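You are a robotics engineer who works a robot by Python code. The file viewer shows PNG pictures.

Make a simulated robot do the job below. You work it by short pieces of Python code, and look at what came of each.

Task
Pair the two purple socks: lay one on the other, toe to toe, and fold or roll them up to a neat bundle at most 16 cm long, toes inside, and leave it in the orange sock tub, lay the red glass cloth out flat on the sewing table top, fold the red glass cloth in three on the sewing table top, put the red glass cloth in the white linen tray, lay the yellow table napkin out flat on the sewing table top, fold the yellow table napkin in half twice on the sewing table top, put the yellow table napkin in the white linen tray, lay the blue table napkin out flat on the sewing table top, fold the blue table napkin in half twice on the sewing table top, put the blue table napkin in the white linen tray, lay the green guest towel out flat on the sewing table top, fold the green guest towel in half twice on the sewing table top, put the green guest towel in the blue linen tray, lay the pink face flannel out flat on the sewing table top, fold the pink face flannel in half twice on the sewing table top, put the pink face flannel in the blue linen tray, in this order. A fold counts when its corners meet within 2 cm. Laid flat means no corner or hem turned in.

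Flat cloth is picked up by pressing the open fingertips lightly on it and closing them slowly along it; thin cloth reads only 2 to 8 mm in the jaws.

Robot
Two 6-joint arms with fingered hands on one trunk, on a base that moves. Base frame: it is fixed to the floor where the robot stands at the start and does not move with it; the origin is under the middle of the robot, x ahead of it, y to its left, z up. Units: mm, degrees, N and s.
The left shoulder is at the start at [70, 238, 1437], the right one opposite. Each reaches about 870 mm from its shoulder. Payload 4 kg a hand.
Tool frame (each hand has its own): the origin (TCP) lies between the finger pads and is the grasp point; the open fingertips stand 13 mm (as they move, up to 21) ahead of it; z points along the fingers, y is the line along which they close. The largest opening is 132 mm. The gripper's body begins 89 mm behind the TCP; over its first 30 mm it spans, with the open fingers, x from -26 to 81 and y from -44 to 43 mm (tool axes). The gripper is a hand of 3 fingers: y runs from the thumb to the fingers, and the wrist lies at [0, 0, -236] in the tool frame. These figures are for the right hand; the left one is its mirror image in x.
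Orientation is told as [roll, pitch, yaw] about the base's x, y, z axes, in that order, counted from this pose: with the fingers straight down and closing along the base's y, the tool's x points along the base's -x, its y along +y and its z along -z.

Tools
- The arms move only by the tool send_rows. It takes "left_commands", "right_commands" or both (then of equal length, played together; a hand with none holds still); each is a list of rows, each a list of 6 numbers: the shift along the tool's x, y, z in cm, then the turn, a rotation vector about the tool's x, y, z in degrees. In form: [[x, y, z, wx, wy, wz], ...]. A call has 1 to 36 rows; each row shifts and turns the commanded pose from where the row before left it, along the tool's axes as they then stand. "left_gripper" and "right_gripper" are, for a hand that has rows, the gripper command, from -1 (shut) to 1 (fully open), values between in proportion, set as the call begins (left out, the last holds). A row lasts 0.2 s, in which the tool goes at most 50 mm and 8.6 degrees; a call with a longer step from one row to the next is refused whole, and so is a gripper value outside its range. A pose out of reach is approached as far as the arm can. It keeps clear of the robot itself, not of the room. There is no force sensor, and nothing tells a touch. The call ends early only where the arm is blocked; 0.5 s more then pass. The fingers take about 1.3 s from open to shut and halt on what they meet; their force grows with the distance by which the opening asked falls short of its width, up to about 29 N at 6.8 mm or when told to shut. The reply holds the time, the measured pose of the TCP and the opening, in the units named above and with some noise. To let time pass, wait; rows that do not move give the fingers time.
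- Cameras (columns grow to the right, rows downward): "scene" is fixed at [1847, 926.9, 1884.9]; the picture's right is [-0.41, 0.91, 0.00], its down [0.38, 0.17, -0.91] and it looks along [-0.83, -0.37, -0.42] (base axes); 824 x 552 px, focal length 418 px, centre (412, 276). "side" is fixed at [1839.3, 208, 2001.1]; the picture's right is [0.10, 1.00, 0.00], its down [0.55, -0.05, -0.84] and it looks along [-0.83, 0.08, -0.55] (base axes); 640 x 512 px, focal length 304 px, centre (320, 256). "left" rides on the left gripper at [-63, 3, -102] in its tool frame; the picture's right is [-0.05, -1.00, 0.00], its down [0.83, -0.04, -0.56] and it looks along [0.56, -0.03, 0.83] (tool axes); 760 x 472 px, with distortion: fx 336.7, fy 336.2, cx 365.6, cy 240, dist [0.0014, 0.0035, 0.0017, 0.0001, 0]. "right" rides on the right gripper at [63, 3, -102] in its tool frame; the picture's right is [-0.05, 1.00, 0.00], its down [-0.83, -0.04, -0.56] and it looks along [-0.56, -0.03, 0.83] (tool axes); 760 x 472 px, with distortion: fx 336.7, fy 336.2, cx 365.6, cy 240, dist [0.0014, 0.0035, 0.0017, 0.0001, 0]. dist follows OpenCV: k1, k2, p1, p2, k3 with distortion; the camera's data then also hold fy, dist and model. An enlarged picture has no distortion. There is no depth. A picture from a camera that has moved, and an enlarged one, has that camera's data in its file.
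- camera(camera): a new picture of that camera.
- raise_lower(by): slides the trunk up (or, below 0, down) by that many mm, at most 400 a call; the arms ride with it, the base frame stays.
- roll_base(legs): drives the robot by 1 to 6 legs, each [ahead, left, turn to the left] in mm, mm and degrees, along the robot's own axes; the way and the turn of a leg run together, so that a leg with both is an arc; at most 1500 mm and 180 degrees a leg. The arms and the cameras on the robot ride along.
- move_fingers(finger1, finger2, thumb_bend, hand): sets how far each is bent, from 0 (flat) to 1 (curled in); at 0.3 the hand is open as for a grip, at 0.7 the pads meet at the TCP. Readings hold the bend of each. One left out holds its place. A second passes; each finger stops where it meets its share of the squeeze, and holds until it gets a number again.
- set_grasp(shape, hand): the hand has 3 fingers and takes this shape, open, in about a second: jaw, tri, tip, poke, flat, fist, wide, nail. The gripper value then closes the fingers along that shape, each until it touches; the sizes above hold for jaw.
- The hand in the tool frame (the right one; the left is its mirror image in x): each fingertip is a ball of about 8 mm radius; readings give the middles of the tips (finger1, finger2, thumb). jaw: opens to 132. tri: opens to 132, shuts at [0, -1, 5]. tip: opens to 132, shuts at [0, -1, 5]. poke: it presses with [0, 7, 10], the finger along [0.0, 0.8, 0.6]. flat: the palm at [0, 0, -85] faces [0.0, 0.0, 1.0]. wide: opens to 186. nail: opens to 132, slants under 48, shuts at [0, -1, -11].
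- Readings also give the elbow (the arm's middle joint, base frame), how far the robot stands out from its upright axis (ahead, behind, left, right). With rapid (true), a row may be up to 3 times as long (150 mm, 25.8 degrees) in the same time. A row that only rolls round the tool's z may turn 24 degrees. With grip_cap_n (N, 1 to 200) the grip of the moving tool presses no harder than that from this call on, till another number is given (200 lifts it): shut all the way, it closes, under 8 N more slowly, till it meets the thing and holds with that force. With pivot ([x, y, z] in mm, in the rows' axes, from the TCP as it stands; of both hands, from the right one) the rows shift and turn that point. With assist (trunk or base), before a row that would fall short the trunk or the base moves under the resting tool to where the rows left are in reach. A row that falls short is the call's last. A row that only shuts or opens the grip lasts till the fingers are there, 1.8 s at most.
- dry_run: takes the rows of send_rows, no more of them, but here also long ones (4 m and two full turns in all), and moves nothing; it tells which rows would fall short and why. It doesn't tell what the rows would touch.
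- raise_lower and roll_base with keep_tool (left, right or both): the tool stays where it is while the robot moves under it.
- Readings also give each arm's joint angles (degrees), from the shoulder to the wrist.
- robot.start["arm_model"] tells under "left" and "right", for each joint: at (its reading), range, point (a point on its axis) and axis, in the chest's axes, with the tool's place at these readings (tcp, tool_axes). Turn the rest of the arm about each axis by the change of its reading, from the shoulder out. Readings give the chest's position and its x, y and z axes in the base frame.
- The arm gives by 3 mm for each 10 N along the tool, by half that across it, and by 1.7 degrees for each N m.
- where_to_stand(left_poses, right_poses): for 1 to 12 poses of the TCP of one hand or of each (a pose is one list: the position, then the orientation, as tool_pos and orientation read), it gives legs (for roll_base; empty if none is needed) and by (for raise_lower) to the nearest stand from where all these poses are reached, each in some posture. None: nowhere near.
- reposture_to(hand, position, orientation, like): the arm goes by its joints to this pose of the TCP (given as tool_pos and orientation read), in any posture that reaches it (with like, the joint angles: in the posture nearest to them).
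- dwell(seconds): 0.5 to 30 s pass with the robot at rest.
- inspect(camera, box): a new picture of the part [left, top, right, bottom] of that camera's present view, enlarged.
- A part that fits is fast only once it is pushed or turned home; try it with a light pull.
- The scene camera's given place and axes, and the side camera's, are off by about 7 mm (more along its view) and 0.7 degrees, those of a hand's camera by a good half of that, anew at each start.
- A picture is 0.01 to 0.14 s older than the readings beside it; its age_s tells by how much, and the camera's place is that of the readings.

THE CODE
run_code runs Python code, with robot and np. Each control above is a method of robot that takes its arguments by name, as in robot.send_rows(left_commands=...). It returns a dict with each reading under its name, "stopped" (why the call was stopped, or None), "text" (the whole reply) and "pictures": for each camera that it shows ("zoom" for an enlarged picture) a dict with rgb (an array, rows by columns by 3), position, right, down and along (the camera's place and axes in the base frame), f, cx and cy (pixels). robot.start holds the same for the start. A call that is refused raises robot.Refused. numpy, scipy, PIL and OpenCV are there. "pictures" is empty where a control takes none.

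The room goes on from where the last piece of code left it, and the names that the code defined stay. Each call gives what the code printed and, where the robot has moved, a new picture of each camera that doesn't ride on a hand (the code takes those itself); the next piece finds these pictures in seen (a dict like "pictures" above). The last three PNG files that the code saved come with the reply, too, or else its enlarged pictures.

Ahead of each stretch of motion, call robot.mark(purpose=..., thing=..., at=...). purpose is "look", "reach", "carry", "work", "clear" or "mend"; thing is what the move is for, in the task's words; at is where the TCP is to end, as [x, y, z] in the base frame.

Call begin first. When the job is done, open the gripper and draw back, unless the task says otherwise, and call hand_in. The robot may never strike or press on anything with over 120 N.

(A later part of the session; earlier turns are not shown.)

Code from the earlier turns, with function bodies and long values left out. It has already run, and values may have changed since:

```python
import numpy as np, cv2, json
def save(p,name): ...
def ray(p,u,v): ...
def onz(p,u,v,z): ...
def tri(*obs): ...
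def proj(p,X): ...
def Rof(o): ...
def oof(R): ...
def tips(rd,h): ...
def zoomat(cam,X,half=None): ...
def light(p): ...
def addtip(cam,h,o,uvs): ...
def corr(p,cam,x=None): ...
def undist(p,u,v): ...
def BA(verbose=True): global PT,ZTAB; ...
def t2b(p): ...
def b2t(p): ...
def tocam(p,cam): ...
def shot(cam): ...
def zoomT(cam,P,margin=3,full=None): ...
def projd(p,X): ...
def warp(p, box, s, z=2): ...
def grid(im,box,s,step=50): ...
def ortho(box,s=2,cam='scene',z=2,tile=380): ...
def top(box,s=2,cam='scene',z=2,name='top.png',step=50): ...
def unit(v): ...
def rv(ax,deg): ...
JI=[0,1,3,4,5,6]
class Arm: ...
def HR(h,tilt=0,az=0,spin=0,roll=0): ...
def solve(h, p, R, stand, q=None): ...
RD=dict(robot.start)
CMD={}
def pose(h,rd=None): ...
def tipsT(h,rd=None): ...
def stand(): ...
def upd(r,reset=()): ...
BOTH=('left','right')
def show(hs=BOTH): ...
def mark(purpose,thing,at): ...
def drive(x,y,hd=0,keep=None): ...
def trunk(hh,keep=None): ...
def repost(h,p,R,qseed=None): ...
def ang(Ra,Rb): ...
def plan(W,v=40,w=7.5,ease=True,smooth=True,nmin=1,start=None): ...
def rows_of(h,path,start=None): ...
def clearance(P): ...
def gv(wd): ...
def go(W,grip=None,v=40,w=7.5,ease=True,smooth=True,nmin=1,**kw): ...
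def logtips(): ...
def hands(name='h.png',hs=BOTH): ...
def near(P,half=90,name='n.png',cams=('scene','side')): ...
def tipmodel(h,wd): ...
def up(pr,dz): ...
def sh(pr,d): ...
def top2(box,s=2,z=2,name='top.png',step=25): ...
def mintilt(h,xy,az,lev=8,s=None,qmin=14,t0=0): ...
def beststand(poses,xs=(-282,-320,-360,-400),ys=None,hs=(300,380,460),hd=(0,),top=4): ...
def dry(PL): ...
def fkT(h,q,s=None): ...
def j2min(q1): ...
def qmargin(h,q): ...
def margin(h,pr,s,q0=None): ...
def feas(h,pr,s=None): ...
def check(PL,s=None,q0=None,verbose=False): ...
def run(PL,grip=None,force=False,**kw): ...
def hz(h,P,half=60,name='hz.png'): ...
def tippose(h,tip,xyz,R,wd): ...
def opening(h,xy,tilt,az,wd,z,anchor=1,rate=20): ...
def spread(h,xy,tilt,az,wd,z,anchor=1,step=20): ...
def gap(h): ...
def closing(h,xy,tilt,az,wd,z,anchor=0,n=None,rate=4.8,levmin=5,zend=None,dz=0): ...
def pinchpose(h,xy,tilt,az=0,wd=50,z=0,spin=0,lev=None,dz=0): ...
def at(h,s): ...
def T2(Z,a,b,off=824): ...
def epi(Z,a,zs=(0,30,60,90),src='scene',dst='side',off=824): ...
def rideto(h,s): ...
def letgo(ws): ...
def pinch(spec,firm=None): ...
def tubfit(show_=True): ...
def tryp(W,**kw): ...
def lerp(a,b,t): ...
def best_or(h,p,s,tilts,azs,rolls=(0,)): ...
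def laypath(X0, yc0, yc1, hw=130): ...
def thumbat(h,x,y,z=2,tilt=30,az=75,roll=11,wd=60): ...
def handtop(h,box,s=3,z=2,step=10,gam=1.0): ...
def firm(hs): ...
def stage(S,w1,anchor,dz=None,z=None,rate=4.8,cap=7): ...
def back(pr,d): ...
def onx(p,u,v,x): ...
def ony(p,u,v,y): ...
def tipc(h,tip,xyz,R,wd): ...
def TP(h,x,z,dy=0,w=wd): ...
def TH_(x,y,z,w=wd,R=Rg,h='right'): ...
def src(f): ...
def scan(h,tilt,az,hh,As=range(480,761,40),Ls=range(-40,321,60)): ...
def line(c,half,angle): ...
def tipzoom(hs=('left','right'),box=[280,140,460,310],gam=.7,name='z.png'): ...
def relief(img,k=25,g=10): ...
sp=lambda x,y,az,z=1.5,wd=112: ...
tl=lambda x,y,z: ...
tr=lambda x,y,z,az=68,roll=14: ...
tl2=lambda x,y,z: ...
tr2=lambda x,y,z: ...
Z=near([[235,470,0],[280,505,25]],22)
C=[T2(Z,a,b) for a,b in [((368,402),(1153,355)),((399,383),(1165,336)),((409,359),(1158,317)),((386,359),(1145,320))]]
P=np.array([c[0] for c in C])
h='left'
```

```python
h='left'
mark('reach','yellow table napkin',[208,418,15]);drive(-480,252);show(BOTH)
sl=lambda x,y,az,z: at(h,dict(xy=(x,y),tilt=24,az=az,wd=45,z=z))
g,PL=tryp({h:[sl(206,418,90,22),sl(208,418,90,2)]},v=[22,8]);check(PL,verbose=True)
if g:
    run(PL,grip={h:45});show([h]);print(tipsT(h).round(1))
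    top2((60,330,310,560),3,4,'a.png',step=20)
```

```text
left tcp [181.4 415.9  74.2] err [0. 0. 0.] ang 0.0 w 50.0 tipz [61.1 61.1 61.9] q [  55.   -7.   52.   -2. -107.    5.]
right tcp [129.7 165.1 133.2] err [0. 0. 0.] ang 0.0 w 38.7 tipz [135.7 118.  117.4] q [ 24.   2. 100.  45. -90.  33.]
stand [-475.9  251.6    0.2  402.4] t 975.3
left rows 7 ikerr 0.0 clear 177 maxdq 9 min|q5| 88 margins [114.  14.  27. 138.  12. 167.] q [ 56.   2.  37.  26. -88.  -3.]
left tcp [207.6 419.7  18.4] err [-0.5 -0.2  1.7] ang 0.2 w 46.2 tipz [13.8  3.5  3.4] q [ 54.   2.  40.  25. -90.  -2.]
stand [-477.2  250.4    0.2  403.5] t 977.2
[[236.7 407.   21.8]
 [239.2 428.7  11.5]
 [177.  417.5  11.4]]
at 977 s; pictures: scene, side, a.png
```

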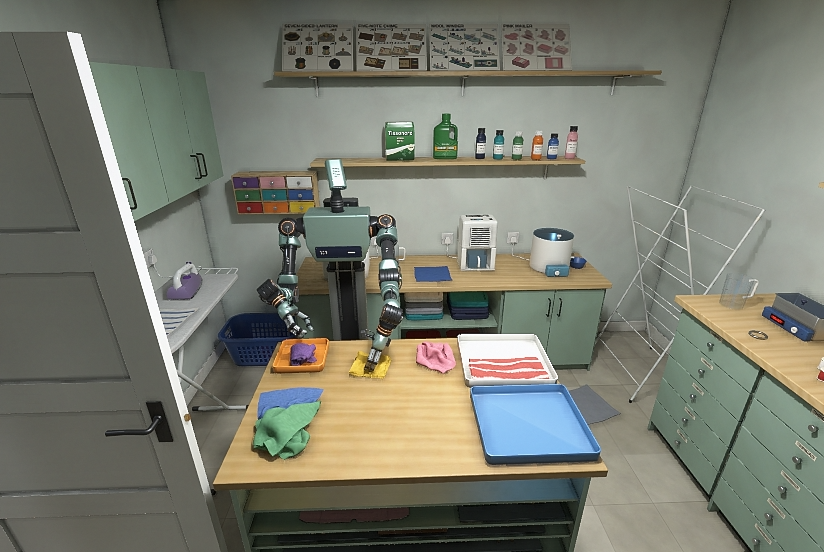

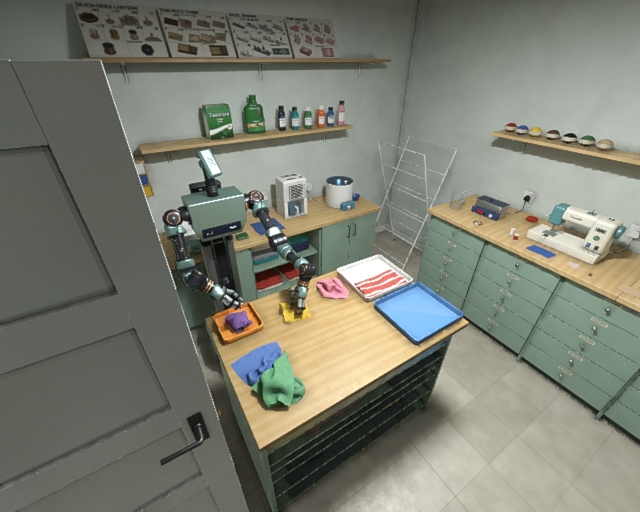

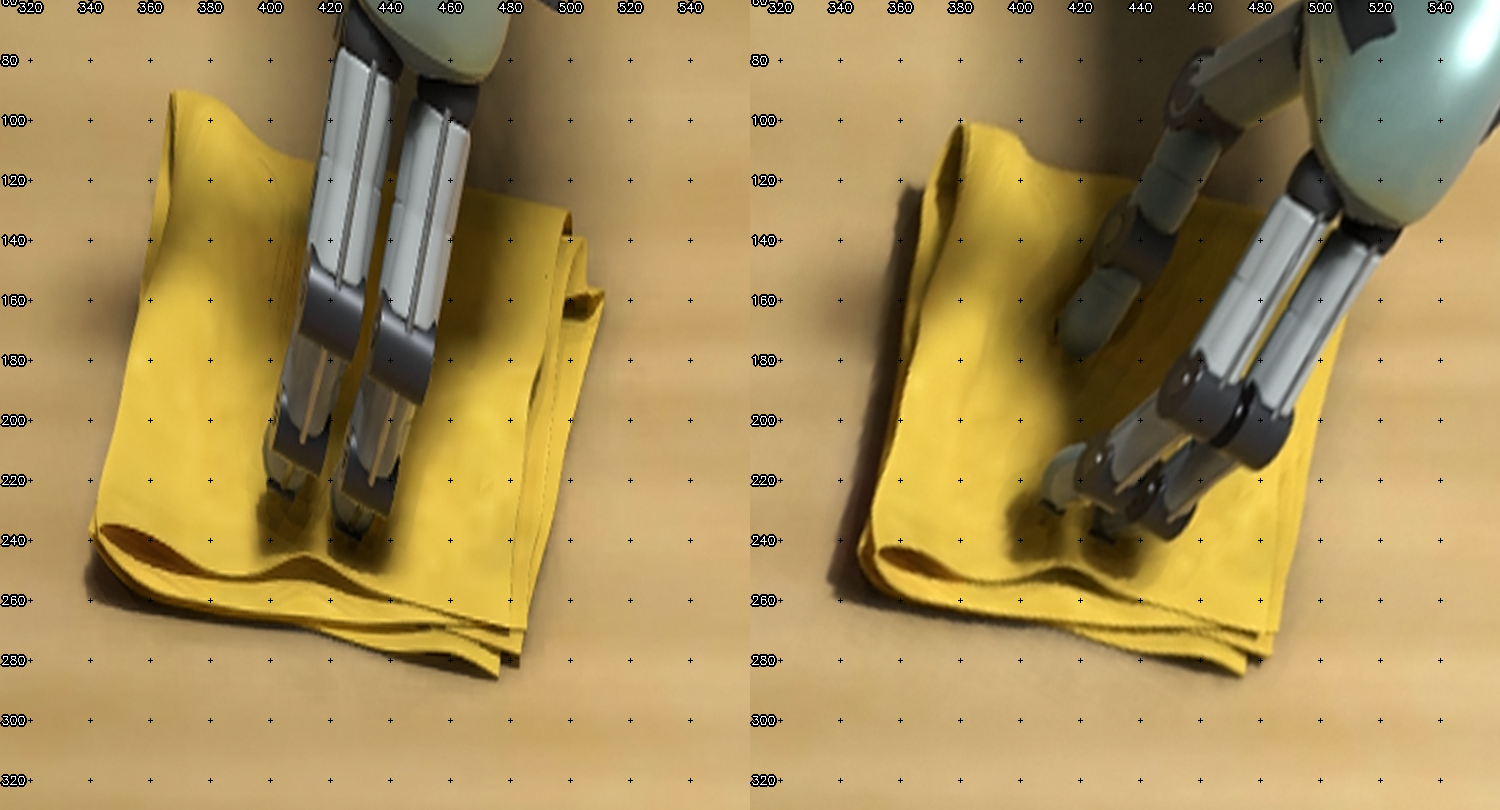

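```python
g,PL=tryp({h:[sl(206,418,90,1),sl(125,419,84,1),sl(46,420,79,1)]},v=[4,22,22]);check(PL,verbose=True)
if g:
    mark('carry','yellow table napkin',[46,420,15]);run(PL);show([h]);print(tipsT(h).round(1))
    top2((-100,170,310,560),3,4,'a.png',step=20)
```

```text
left rows 9 ikerr 0.0 clear 145 maxdq 15 min|q5| 88 margins [ 84.  14.  27. 136.   9. 153.] q [  18.    5.  100.   28. -106.   19.]
left tcp [ 46.3 421.8  18.6] err [ 0.6 -0.   2.9] ang 0.4 w 45.6 tipz [14.1  3.6  4.2] q [  18.    4.  102.   29. -107.   20.]
stand [-477.2  251.8    0.2  403.3] t 979.4
[[ 77.3 414.9  22.1]
 [ 75.7 436.5  11.6]
 [ 15.9 414.2  12.2]]
at 979 s; pictures: scene, side, a.png
```

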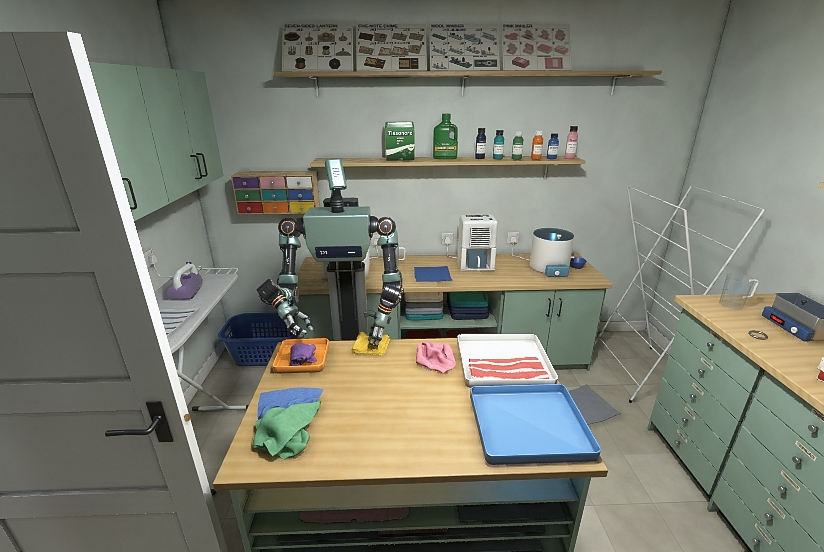

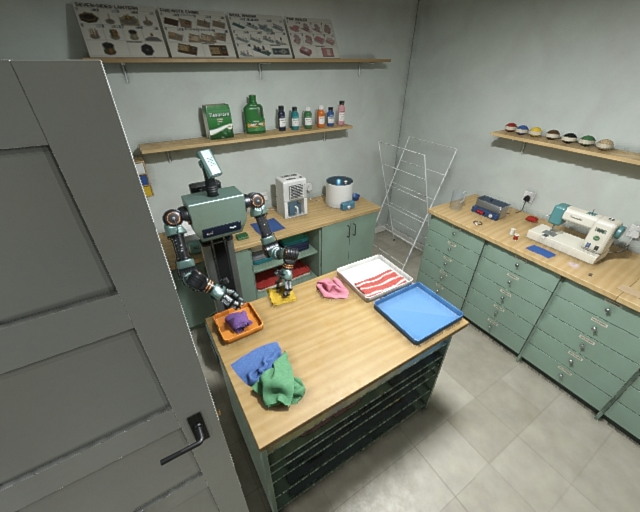

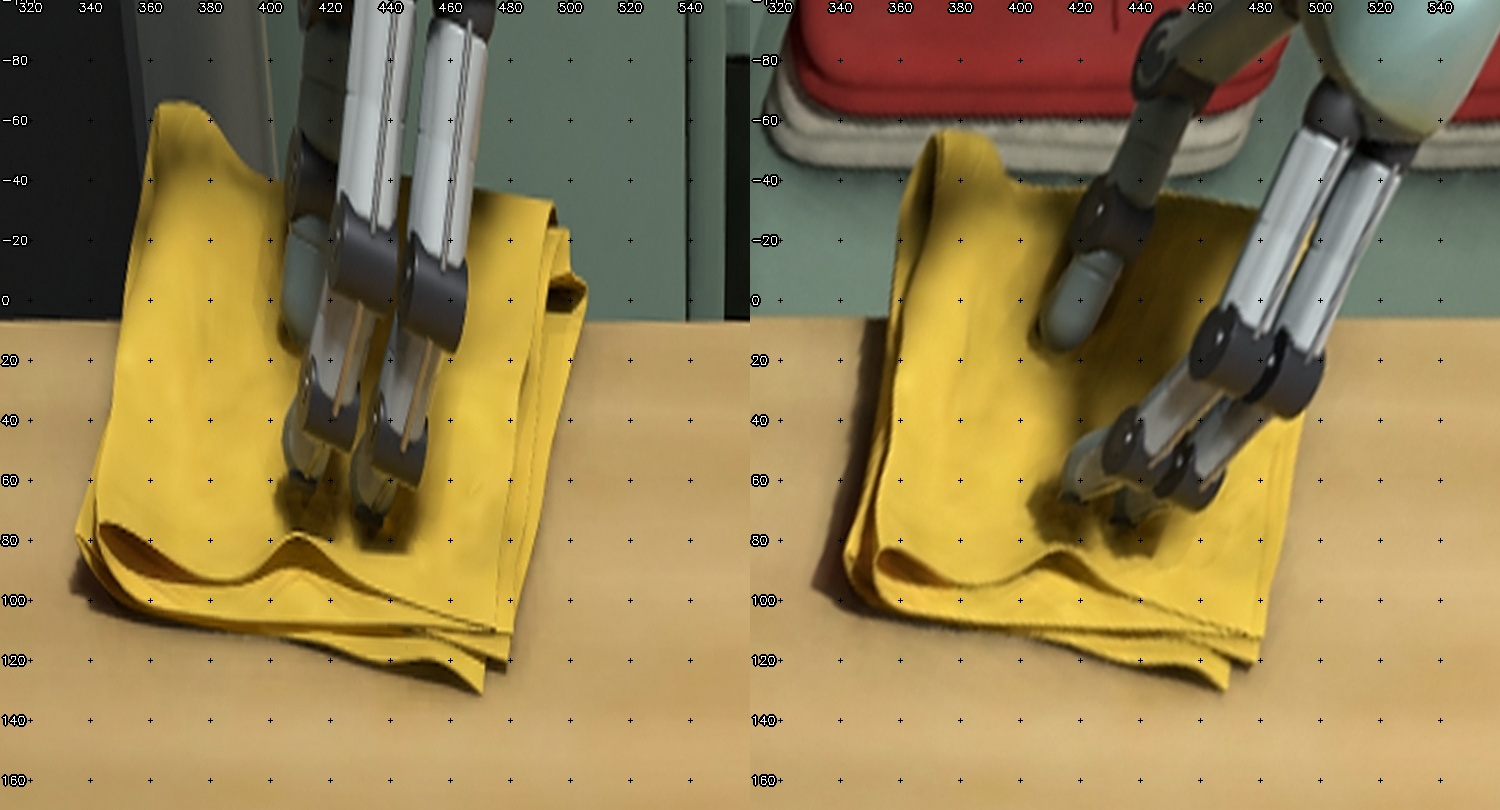

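```python
Rg=HR(h,22,97,0,62)
tg=lambda x,z,y=428,wd=45: tipc(h,2,[x,y,z],Rg,wd)
e=sl(38.5,420,79,1)
W={h:[e,(e[0]+[0,0,14],e[1]),(np.array([8,424,60.]),HR(h,23,84,0,18)),(np.array([-48,430,42.]),HR(h,22,92,0,44)),tg(-72,-14,434),tg(-45,-22,431)]}
PL1=plan({h:[e]},v=4);PL2=plan({h:W[h][1:]},v=[8,22,26,22,16],start={h:e})
PL={h:PL1[h]+PL2[h]};print(check(PL,verbose=True)[0])
for p,R in PL[h]: print((p+tipmodel(h,45)@R.T).round()[[1,2]].tolist())
```

```text
left rows 16 ikerr 0.0 clear 156 maxdq 15 min|q5| 34 margins [ 33.  14.   9. 113.   7. 143.] q [-28.  18. 123.  51. -36. -29.]
True
[[73.0, 437.0, 9.0], [14.0, 414.0, 9.0]]
[[69.0, 437.0, 9.0], [10.0, 414.0, 9.0]]
[[67.0, 437.0, 9.0], [8.0, 414.0, 9.0]]
[[67.0, 437.0, 13.0], [8.0, 414.0, 13.0]]
[[67.0, 437.0, 21.0], [8.0, 414.0, 21.0]]
[[61.0, 436.0, 39.0], [1.0, 416.0, 33.0]]
[[46.0, 436.0, 56.0], [-14.0, 418.0, 45.0]]
[[29.0, 437.0, 62.0], [-30.0, 421.0, 44.0]]
[[11.0, 437.0, 62.0], [-45.0, 424.0, 37.0]]
[[-6.0, 438.0, 60.0], [-59.0, 426.0, 27.0]]
[[-19.0, 438.0, 57.0], [-68.0, 429.0, 18.0]]
[[-28.0, 439.0, 50.0], [-72.0, 431.0, 6.0]]
[[-35.0, 441.0, 42.0], [-73.0, 434.0, -8.0]]
[[-32.0, 440.0, 34.0], [-67.0, 434.0, -18.0]]
[[-17.0, 438.0, 31.0], [-52.0, 432.0, -21.0]]
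[[-10.0, 438.0, 30.0], [-45.0, 431.0, -22.0]]
at 979 s; pictures: none, as the robot has not moved
```

```python
mark('reach','yellow table napkin',tg(-15,-8,430)[0]);run(PL);show([h]);print(tipsT(h).round(1))
top2((-100,170,310,560),3,4,'a.png',step=20);Z=near([[-60,400,-30],[10,470,30]],60);hands('h.png',[h])
```

```text
left tcp [-34.4 430.6   7.3] err [-1.  -0.5 -0.3] ang 0.3 w 45.7 tipz [ 25.3  22.  -30.4] q [-29.  18. 123.  51. -36. -29.]
stand [-478.8  252.1    0.2  402.6] t 983.0
[[-22.5 416.4  33.3]
 [-10.5 437.1  30. ]
 [-46.4 430.4 -22.4]]
at 983 s; pictures: scene, side, a.png, n.png, h.png
```

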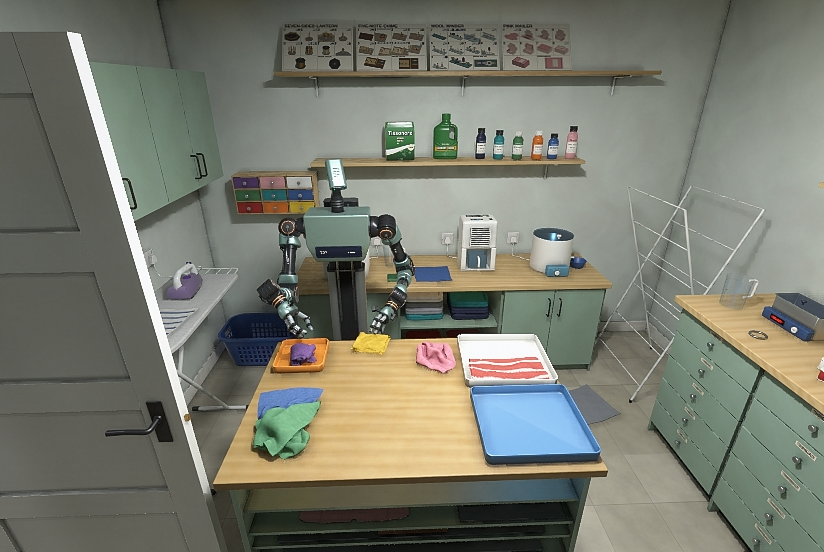

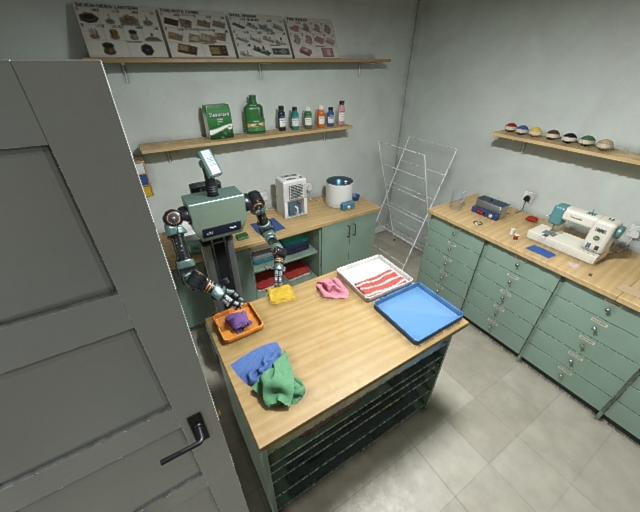

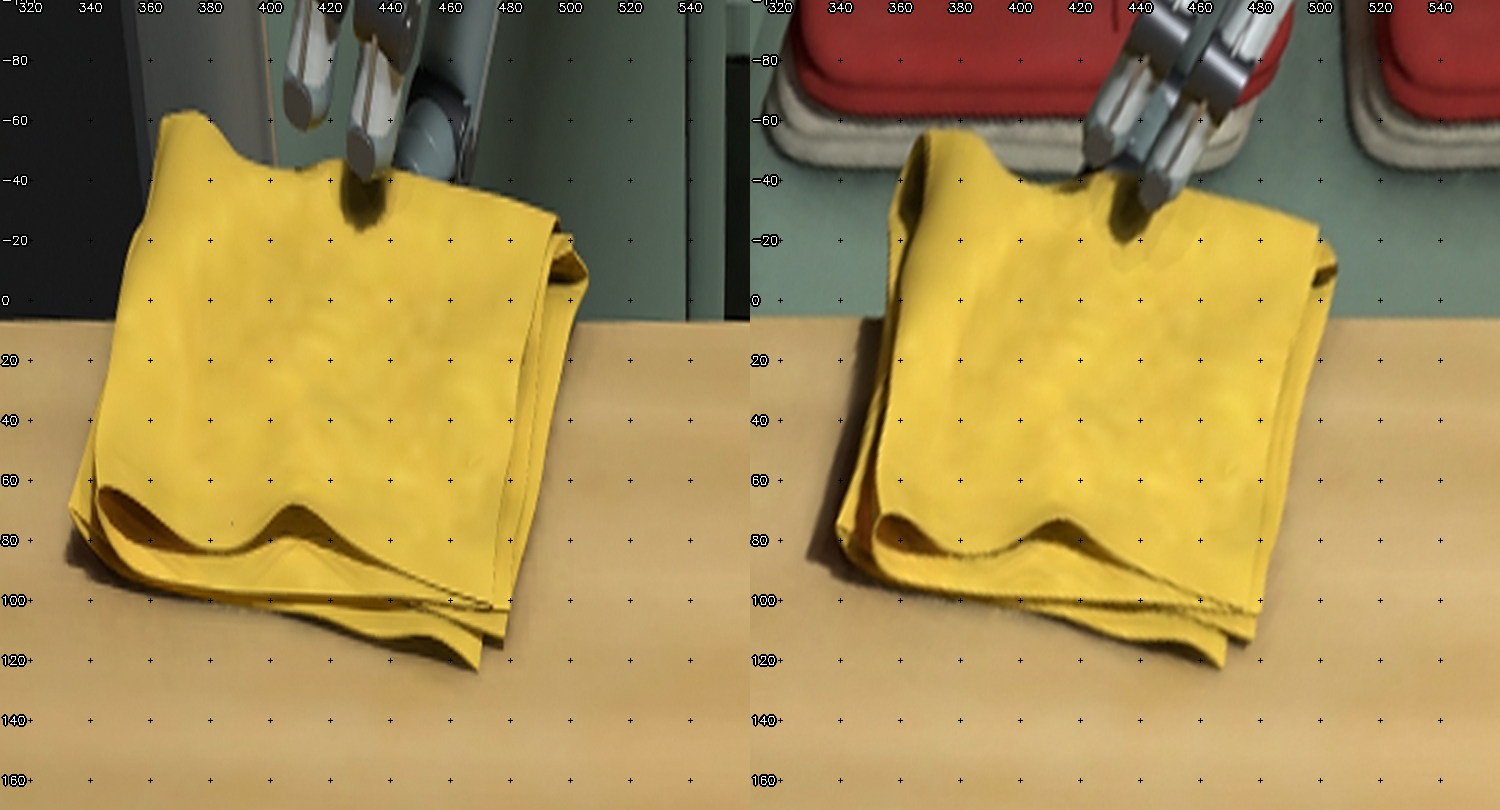

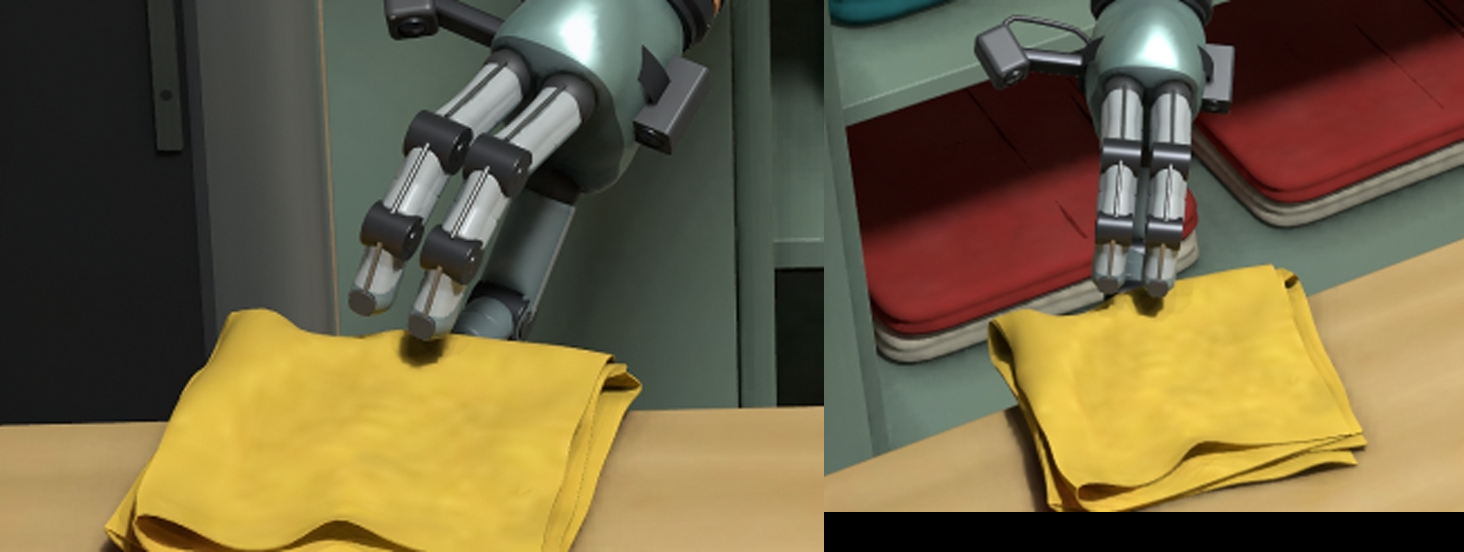

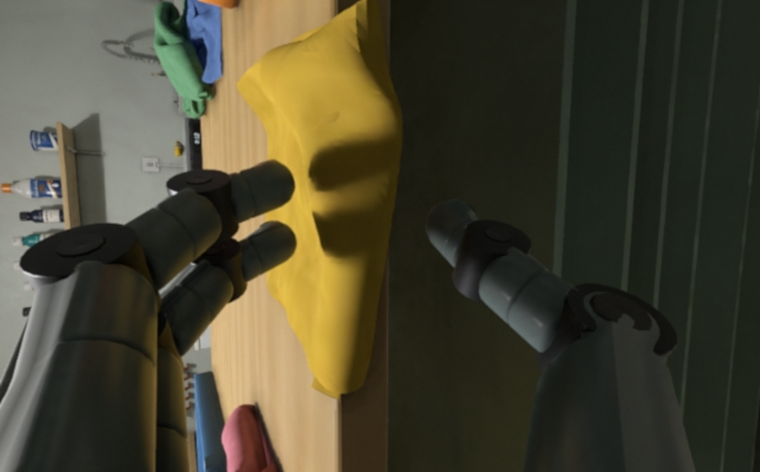

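```python
run({h:[tg(-36,-21,430),tg(-23,-19,429),tg(-14,-14,428)]})
L=[tg(-13.5,z,428,wd) for z,wd in ((-10,44),(-7,39),(-5,34),(-4,29),(-4,24),(-4,19),(-4,14),(-4,9),(-4,5),(-4,2))]
run({h:L},grip={h:0},grip_cap_n=200);show([h]);print(gap(h),tipsT(h).round(1))
top2((-100,170,310,560),3,4,'a.png',step=20);hands('h.png',[h])
```

```text
left tcp [-11.8 430.7   9.2] err [0.2 1.3 2.6] ang 0.3 w 0.0 tipz [ 8.6  7.6 -7.7] q [-24.  16. 120.  50. -39. -29.]
stand [-478.   252.2    0.2  403.5] t 986.4
[16.2 19.7] [[ -8.4 416.5  16.6]
 [  3.5 437.9  15.6]
 [-10.8 428.4   0.3]]
at 988 s; pictures: scene, side, a.png, h.png
```

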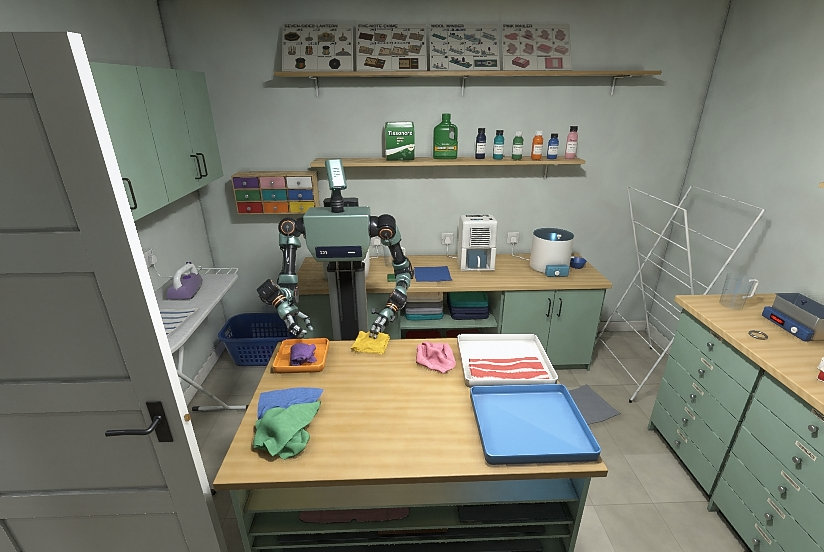

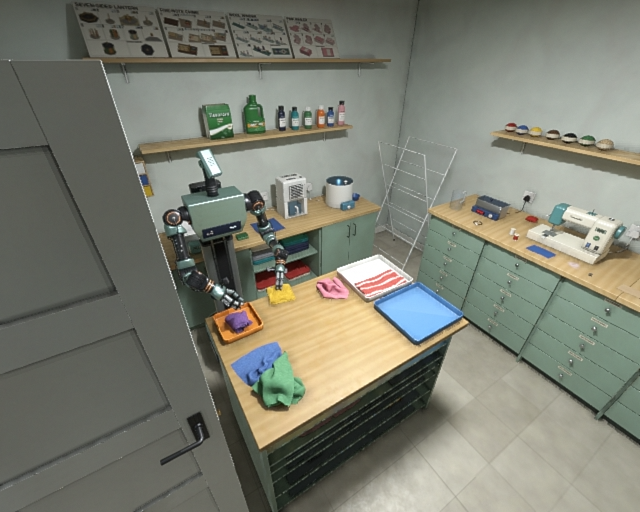

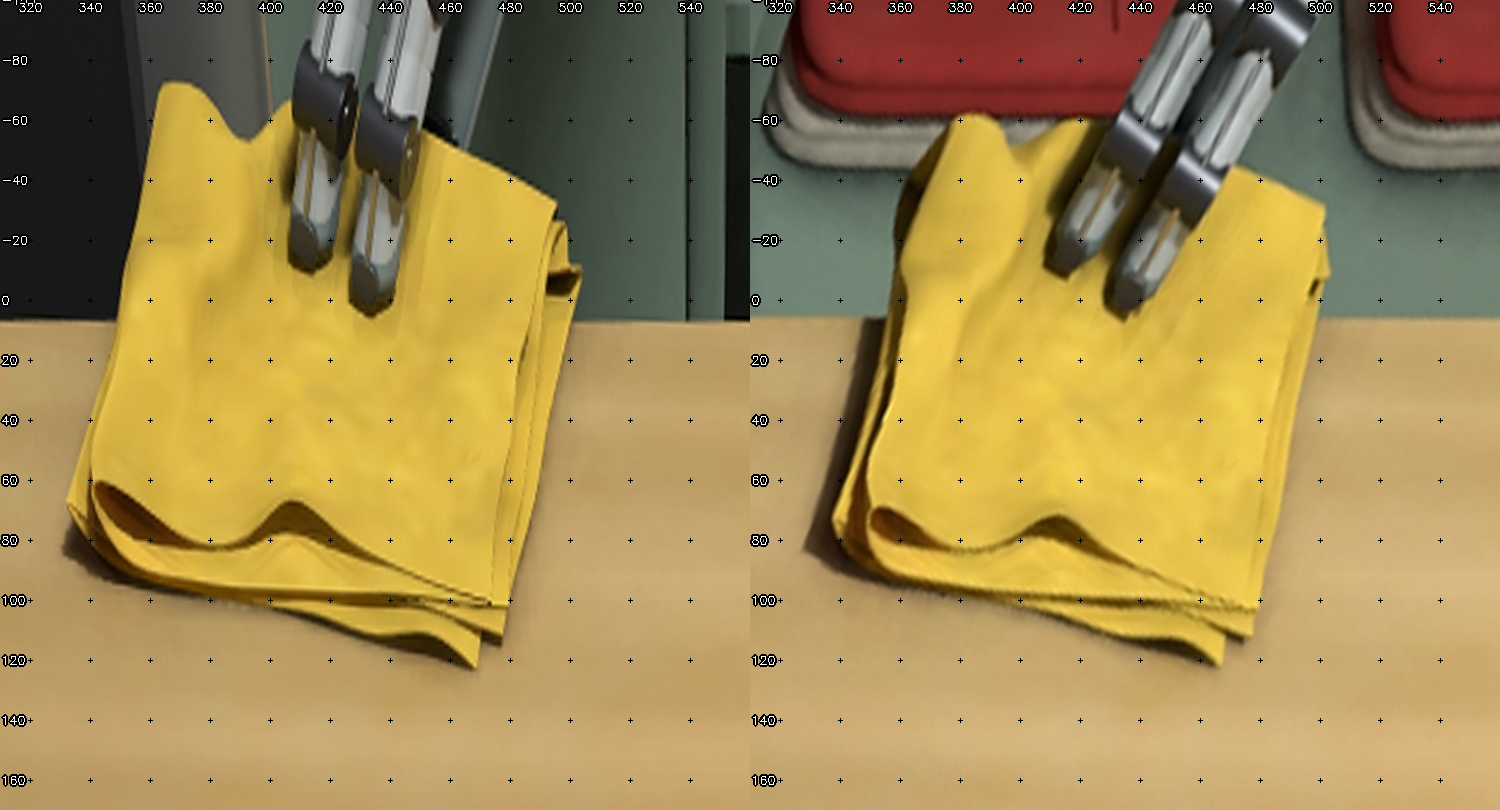

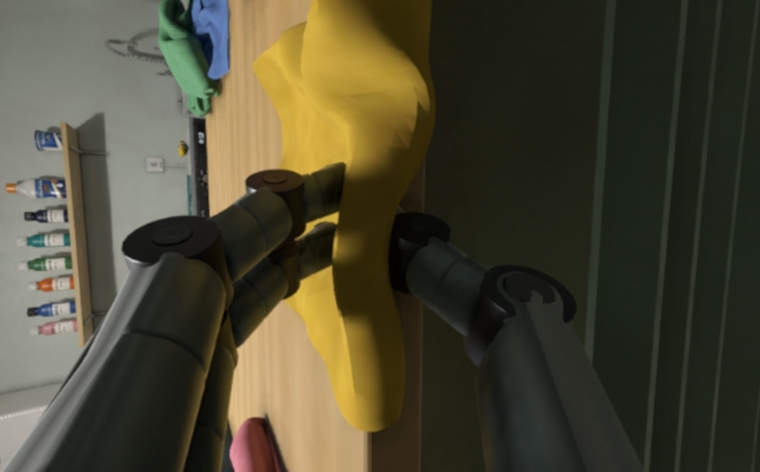

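```python
for st in ((-540,740),(-520,740),(-500,720),(-560,760)):
    print(st,[round(float(margin(h,(np.array([126,y,z]),HR(h,22,-4,0,r)),(*st,0,402.5))),0) for y,z,r in ((1075,205,30),(1075,130,30),(1040,70,36),(1005,28,42),(985,70,35))])
W={h:[(np.array([-10,430,30.]),HR(h,22,97,0,60)),(np.array([25,428,95.]),HR(h,22,94,0,50)),(np.array([80,445,170.]),HR(h,22,75,0,38)),(np.array([135,510,205.]),HR(h,22,38,0,32)),(np.array([188,587,205.]),HR(h,22,-4,0,30))]}
g,PL=tryp(W,v=[10,24,30,30,30],w=7.5);check(PL,verbose=True)
```

```text
(-540, 740) [10.0, 18.0, 11.0, 0.0, -1.0]
(-520, 740) [7.0, 15.0, 7.0, -5.0, -6.0]
(-500, 720) [5.0, 13.0, 9.0, -5.0, -6.0]
(-560, 760) [12.0, 20.0, 10.0, 2.0, 0.0]
left rows 21 ikerr 0.0 clear 170 maxdq 10 min|q5| 40 margins [ 43.   8.  14. 115.   8.  98.] q [  48.   -3.   82.  -33. -105.   74.]
at 988 s; pictures: scene, side
```

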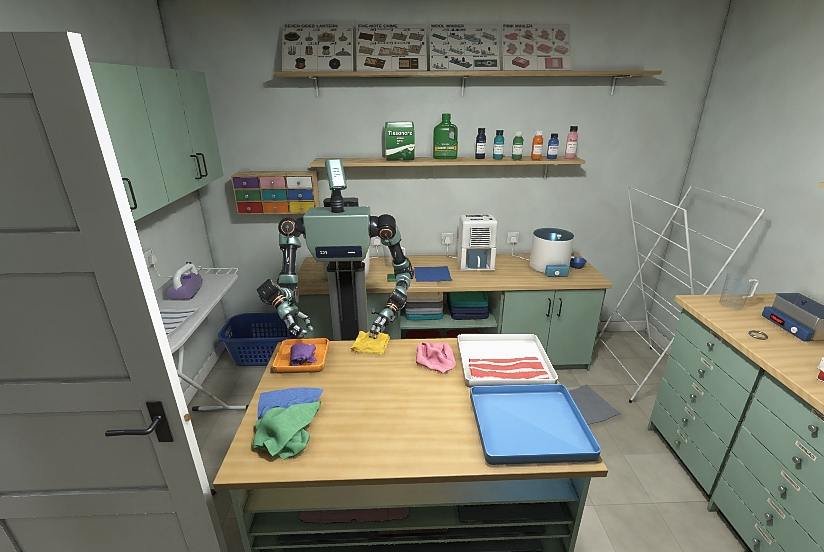

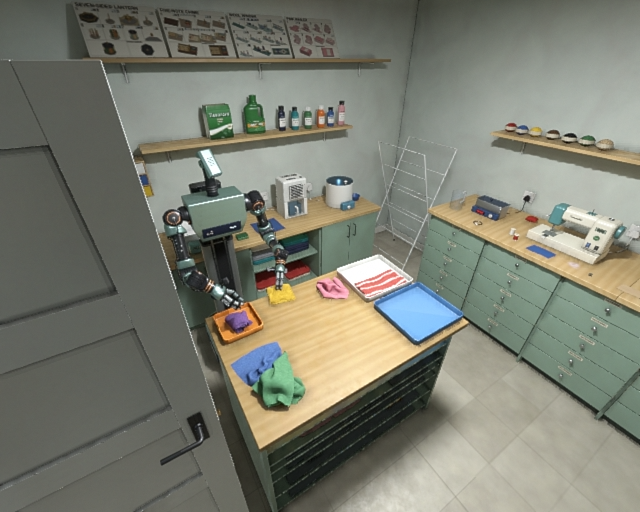

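```python
for st in ((-540,700),(-560,700),(-540,680),(-560,720)):
    print(st,[round(float(margin(h,(np.array([126,y,z]),HR(h,22,-4,0,r)),(*st,0,402.5))),0) for y,z,r in ((1075,205,30),(1075,130,30),(1040,70,36),(1005,28,42),(985,70,35))])
print({k:v for k,v in RD.items() if 'stand' in k or 'behind' in k})
ps=tocam(robot.camera(camera='scene')['pictures']['scene'],'scene');pd=tocam(robot.camera(camera='side')['pictures']['side'],'side')
print(tri((ps,611,286),(pd,379,205)),tri((ps,588,363),(pd,368,262)))
```

```text
(-540, 700) [10.0, 18.0, 21.0, 8.0, 8.0]
(-560, 700) [13.0, 21.0, 24.0, 13.0, 12.0]
(-540, 680) [11.0, 19.0, 26.0, 13.0, 13.0]
(-560, 720) [13.0, 20.0, 19.0, 9.0, 8.0]
{'stands out': [654.0, 270.0, 388.0, 300.0]}
(array([-880.5, 1981.1, -165.3]), [17.3, 17.3]) (array([-904.3, 1939.5, -846.6]), [16.9, 16.9])
at 988 s; pictures: none, as the robot has not moved
```

```python
zf=b2t([0,0,0])[2];print(zf)
r=robot.inspect(camera='scene',box=[440,260,640,394]);pz=tocam(r['pictures']['zoom'],'scene')
for u,v in ((588,368),(560,368)): print(onz(ps,u,v,zf))
for zz in (0,50): print(onz(ps,600,288,zz),onz(ps,300,291,zz))
```

```text
-849.0
[-872.6 1932.6 -849. ]
[-881.6 1726.7 -849. ]
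[-482.4 1688.8    0. ] [-521.4   -7.7    0. ]
[-381.3 1633.6   50. ] [-418.5   18.8   50. ]
at 988 s; pictures: 2526_zoom.png
```

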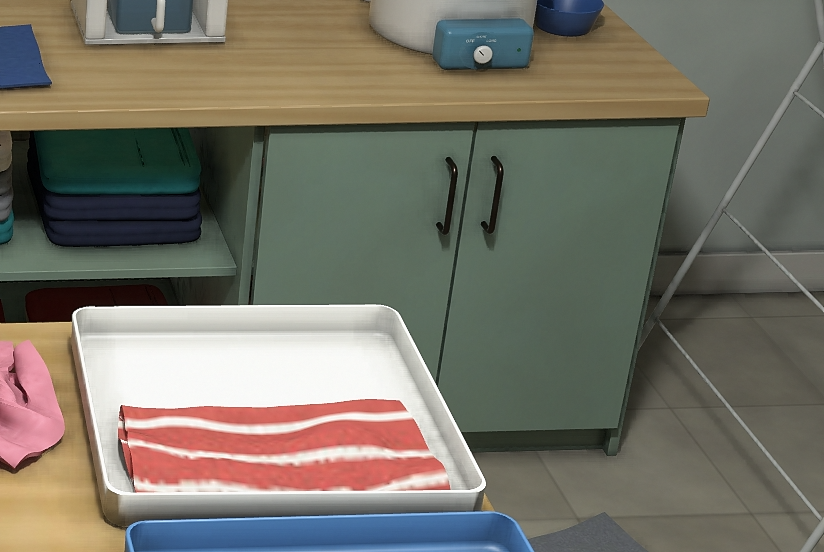

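```python
r=robot.inspect(camera='side',box=[330,170,410,234]);pz2=tocam(r['pictures']['zoom'],'side')
r=robot.inspect(camera='scene',box=[270,240,470,374]);pz3=tocam(r['pictures']['zoom'],'scene')
print(onz(pz,618,455,zf))
```

```text
[-843.1 1934.8 -849. ]
at 988 s; pictures: 2527_zoom.png, 2528_zoom.png
```

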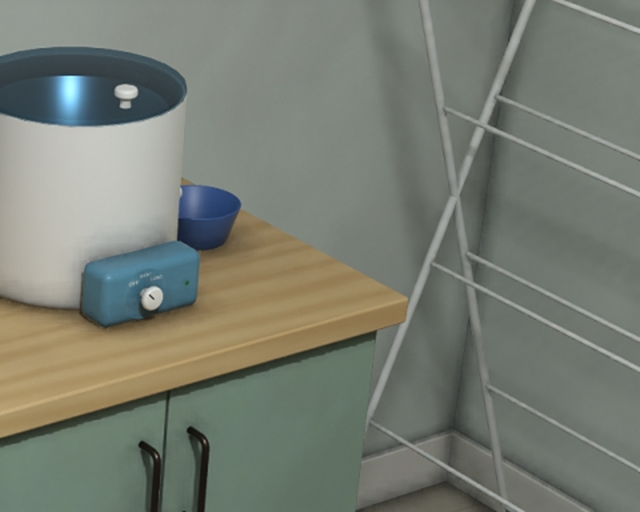

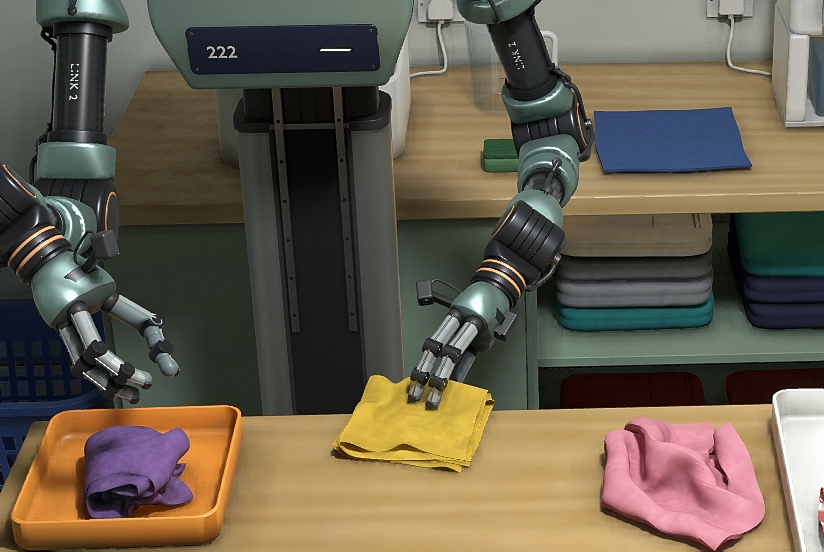

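```python
c,e=tri((pz,708,97),(pz2,408,299));print(c,e)
print(onz(pz3,130,207,c[2]),onz(pz3,700,192,c[2]))
for st in ((-520,660),(-510,650),(-500,640),(-520,640)):
    print(st,[round(float(margin(h,(np.array([126,y,z]),HR(h,22,-4,0,r)),(*st,0,402.5))),0) for y,z,r in ((1075,205,30),(1075,130,30),(1040,70,36),(1005,28,42),(985,70,35))])
```

```text
[-800.4 1935.2 -129.1] [2.2, 2.2]
[-797.6  -68.5 -129.1] [-810.6  813.4 -129.1]
(-520, 660) [8.0, 17.0, 26.0, 14.0, 15.0]
(-510, 650) [7.0, 16.0, 25.0, 15.0, 16.0]
(-500, 640) [6.0, 15.0, 24.0, 17.0, 17.0]
(-520, 640) [9.0, 18.0, 26.0, 19.0, 20.0]
at 988 s; pictures: none, as the robot has not moved
```

```python
W={h:[(np.array([-10,430,30.]),HR(h,22,97,0,60)),(np.array([25,428,95.]),HR(h,22,94,0,50)),(np.array([75,450,168.]),HR(h,22,75,0,40)),(np.array([120,525,198.]),HR(h,22,38,0,34)),(np.array([148,620,198.]),HR(h,22,-4,0,32))]}
g,PL=tryp(W,v=[10,24,30,30,30],w=7.5);check(PL,verbose=True)
if g:
    mark('carry','yellow table napkin',[126,1008,28]);run(PL);print(gap(h))
    Z=near([CMD[h][0],CMD[h][0]-[0,0,130]],90)
```

```text
left rows 21 ikerr 0.0 clear 170 maxdq 10 min|q5| 40 margins [ 43.   9.  14. 115.   7. 102.] q [  41.    1.   93.  -31. -108.   70.]
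STOPPED: stopped in row 8 (left hand): the arm was blocked; the commanded pose is now the measured one
Traceback (most recent call last):
  File "code424", line 4, in <module>
    mark('carry','yellow table napkin',[126,1008,28]);run(PL);print(gap(h))
                                                      ~~~^^^^
  File "code33", line 43, in run
    raise RuntimeError('short: '+' | '.join(l for l in r['text'].split('\n') if 'reach' in l or 'block' in l or 'stop' in l))
RuntimeError: short: stopped in row 8 (left hand): the arm was blocked; the commanded pose is now the measured one
at 990 s; pictures: scene, side
```

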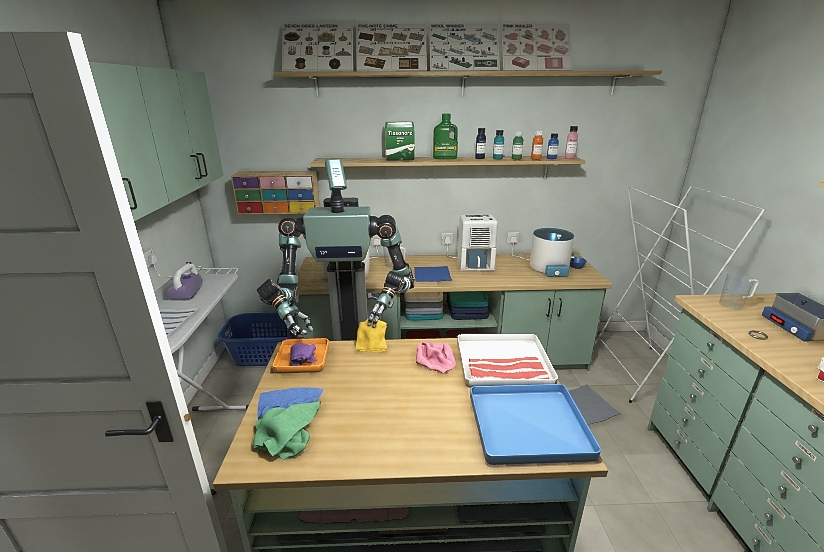

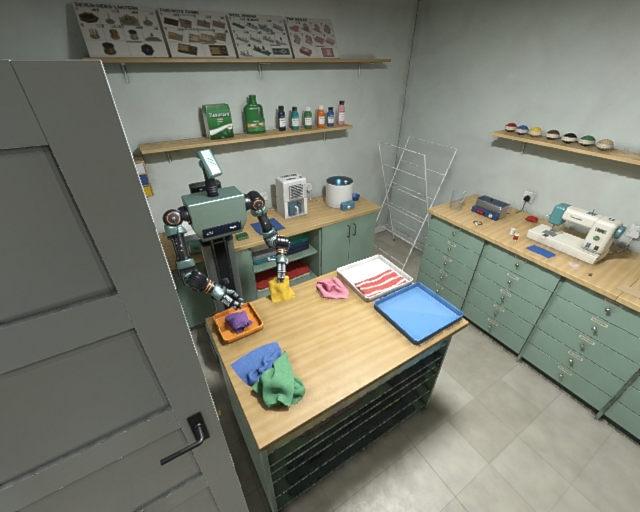

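```python
show([h]);print(gap(h));print(RD['left_joint angles'],RD.get('left_elbow'))
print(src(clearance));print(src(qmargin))
q=np.array(RD['left_joint angles'])[JI]
for p,R in PL[h][4:14]:
    q,e,P=solve(h,p,R,stand(),q);print(p.round(),q.round(),qmargin(h,q).round())
Z=near([CMD[h][0]+[-200,100,300],CMD[h][0]-[0,0,80]],120)
```

```text
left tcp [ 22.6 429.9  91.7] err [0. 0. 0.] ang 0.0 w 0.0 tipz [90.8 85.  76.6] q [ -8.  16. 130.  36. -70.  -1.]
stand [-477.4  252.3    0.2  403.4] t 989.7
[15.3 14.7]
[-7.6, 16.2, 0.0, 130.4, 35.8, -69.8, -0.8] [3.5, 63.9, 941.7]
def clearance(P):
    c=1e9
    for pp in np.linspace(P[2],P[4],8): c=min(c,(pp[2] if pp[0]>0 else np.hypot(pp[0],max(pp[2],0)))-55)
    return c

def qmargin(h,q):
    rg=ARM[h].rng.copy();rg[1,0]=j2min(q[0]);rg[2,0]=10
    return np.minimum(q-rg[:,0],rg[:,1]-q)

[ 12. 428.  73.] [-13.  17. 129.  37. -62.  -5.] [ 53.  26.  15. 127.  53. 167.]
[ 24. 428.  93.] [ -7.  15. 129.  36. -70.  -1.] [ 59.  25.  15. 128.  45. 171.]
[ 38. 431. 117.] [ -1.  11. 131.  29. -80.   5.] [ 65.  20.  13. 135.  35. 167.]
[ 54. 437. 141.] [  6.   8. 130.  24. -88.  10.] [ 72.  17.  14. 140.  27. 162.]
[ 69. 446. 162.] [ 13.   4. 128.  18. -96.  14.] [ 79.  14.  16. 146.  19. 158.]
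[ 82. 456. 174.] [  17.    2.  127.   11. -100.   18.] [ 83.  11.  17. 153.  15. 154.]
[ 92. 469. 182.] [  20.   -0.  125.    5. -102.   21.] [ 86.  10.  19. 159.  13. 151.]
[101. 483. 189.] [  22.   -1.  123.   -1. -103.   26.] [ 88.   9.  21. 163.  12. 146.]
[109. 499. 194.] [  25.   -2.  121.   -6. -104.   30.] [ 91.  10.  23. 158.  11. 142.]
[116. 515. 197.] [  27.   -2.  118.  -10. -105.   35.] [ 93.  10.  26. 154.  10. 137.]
at 991 s; pictures: n.png
```

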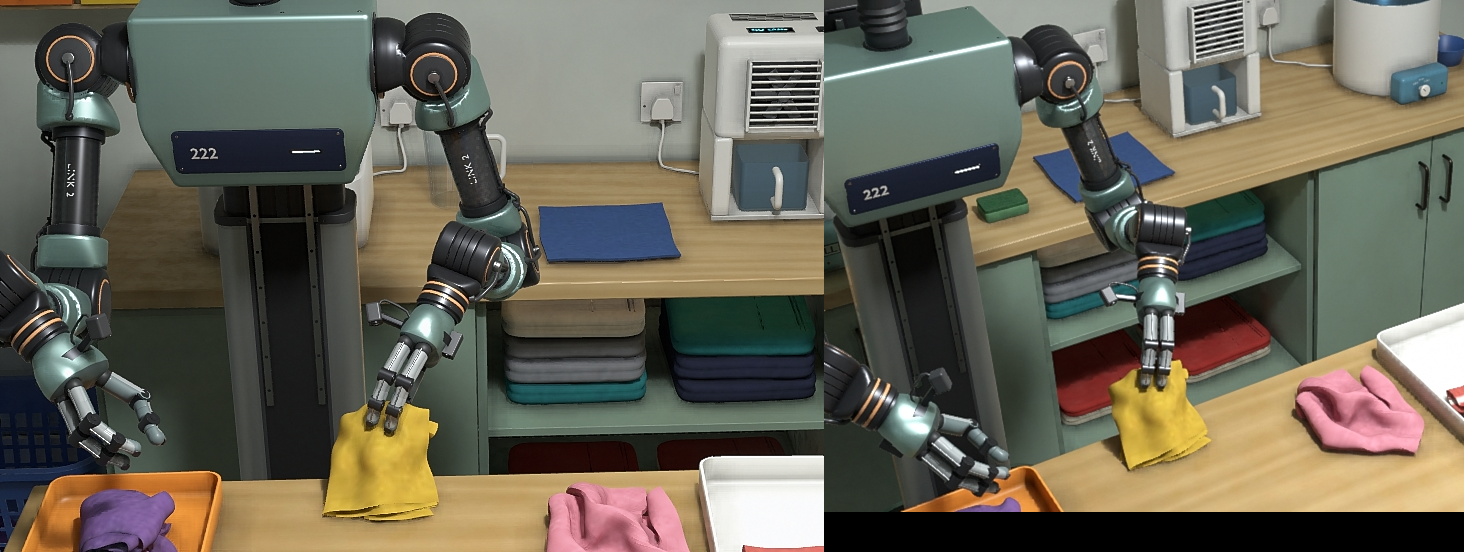

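```python
q0=np.array(RD['left_joint angles'])[JI]
for p,o in (([50,432,105],(22,92,0,42)),([50,432,105],(22,92,0,30)),([85,438,135],(22,88,0,34)),([85,438,135],(22,88,0,24)),([120,455,170],(22,72,0,30)),([140,520,195],(22,38,0,32)),([150,620,198],(22,-4,0,32))):
    q,e,P=solve(h,np.array(p,float),HR(h,*o),stand(),q0);print(p,o,q.round(),round(float(margin(h,(np.array(p,float),HR(h,*o)),stand(),q0))))
```

```text
[50, 432, 105] (22, 92, 0, 42) [  5.  12. 125.  33. -85.   4.] 12
[50, 432, 105] (22, 92, 0, 30) [  13.   10.  119.   33. -100.    8.] 15
[85, 438, 135] (22, 88, 0, 34) [ 18.   9. 117.  30. -99.   9.] 16
[85, 438, 135] (22, 88, 0, 24) [  25.    8.  110.   31. -108.   12.] 7
[120, 455, 170] (22, 72, 0, 30) [  28.    4.  112.   17. -105.   21.] 10
[140, 520, 195] (22, 38, 0, 32) [  32.   -2.  111.  -11. -105.   39.] 10
[150, 620, 198] (22, -4, 0, 32) [  42.    1.   93.  -31. -108.   70.] 7
at 991 s; pictures: none, as the robot has not moved
```

```python
CMD[h]=pose(h)
W={h:[(np.array([52,431,103.]),HR(h,22,92,0,40)),(np.array([88,436,138.]),HR(h,22,88,0,34)),(np.array([120,455,175.]),HR(h,22,70,0,32)),(np.array([140,525,196.]),HR(h,22,36,0,32)),(np.array([150,620,196.]),HR(h,22,-4,0,32))]}
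g,PL=tryp(W,v=[16,24,30,30,30],w=7.5);check(PL,verbose=True)
if g:
    mark('carry','yellow table napkin',[126,1008,28]);run(PL);print(gap(h))
    Z=near([CMD[h][0],CMD[h][0]-[0,0,130]],70)
```

```text
left rows 18 ikerr 0.0 clear 200 maxdq 9 min|q5| 75 margins [ 62.  11.  16. 129.   7. 102.] q [  41.    1.   93.  -31. -108.   70.]
[13.  12.2]
at 995 s; pictures: scene, side, n.png
```

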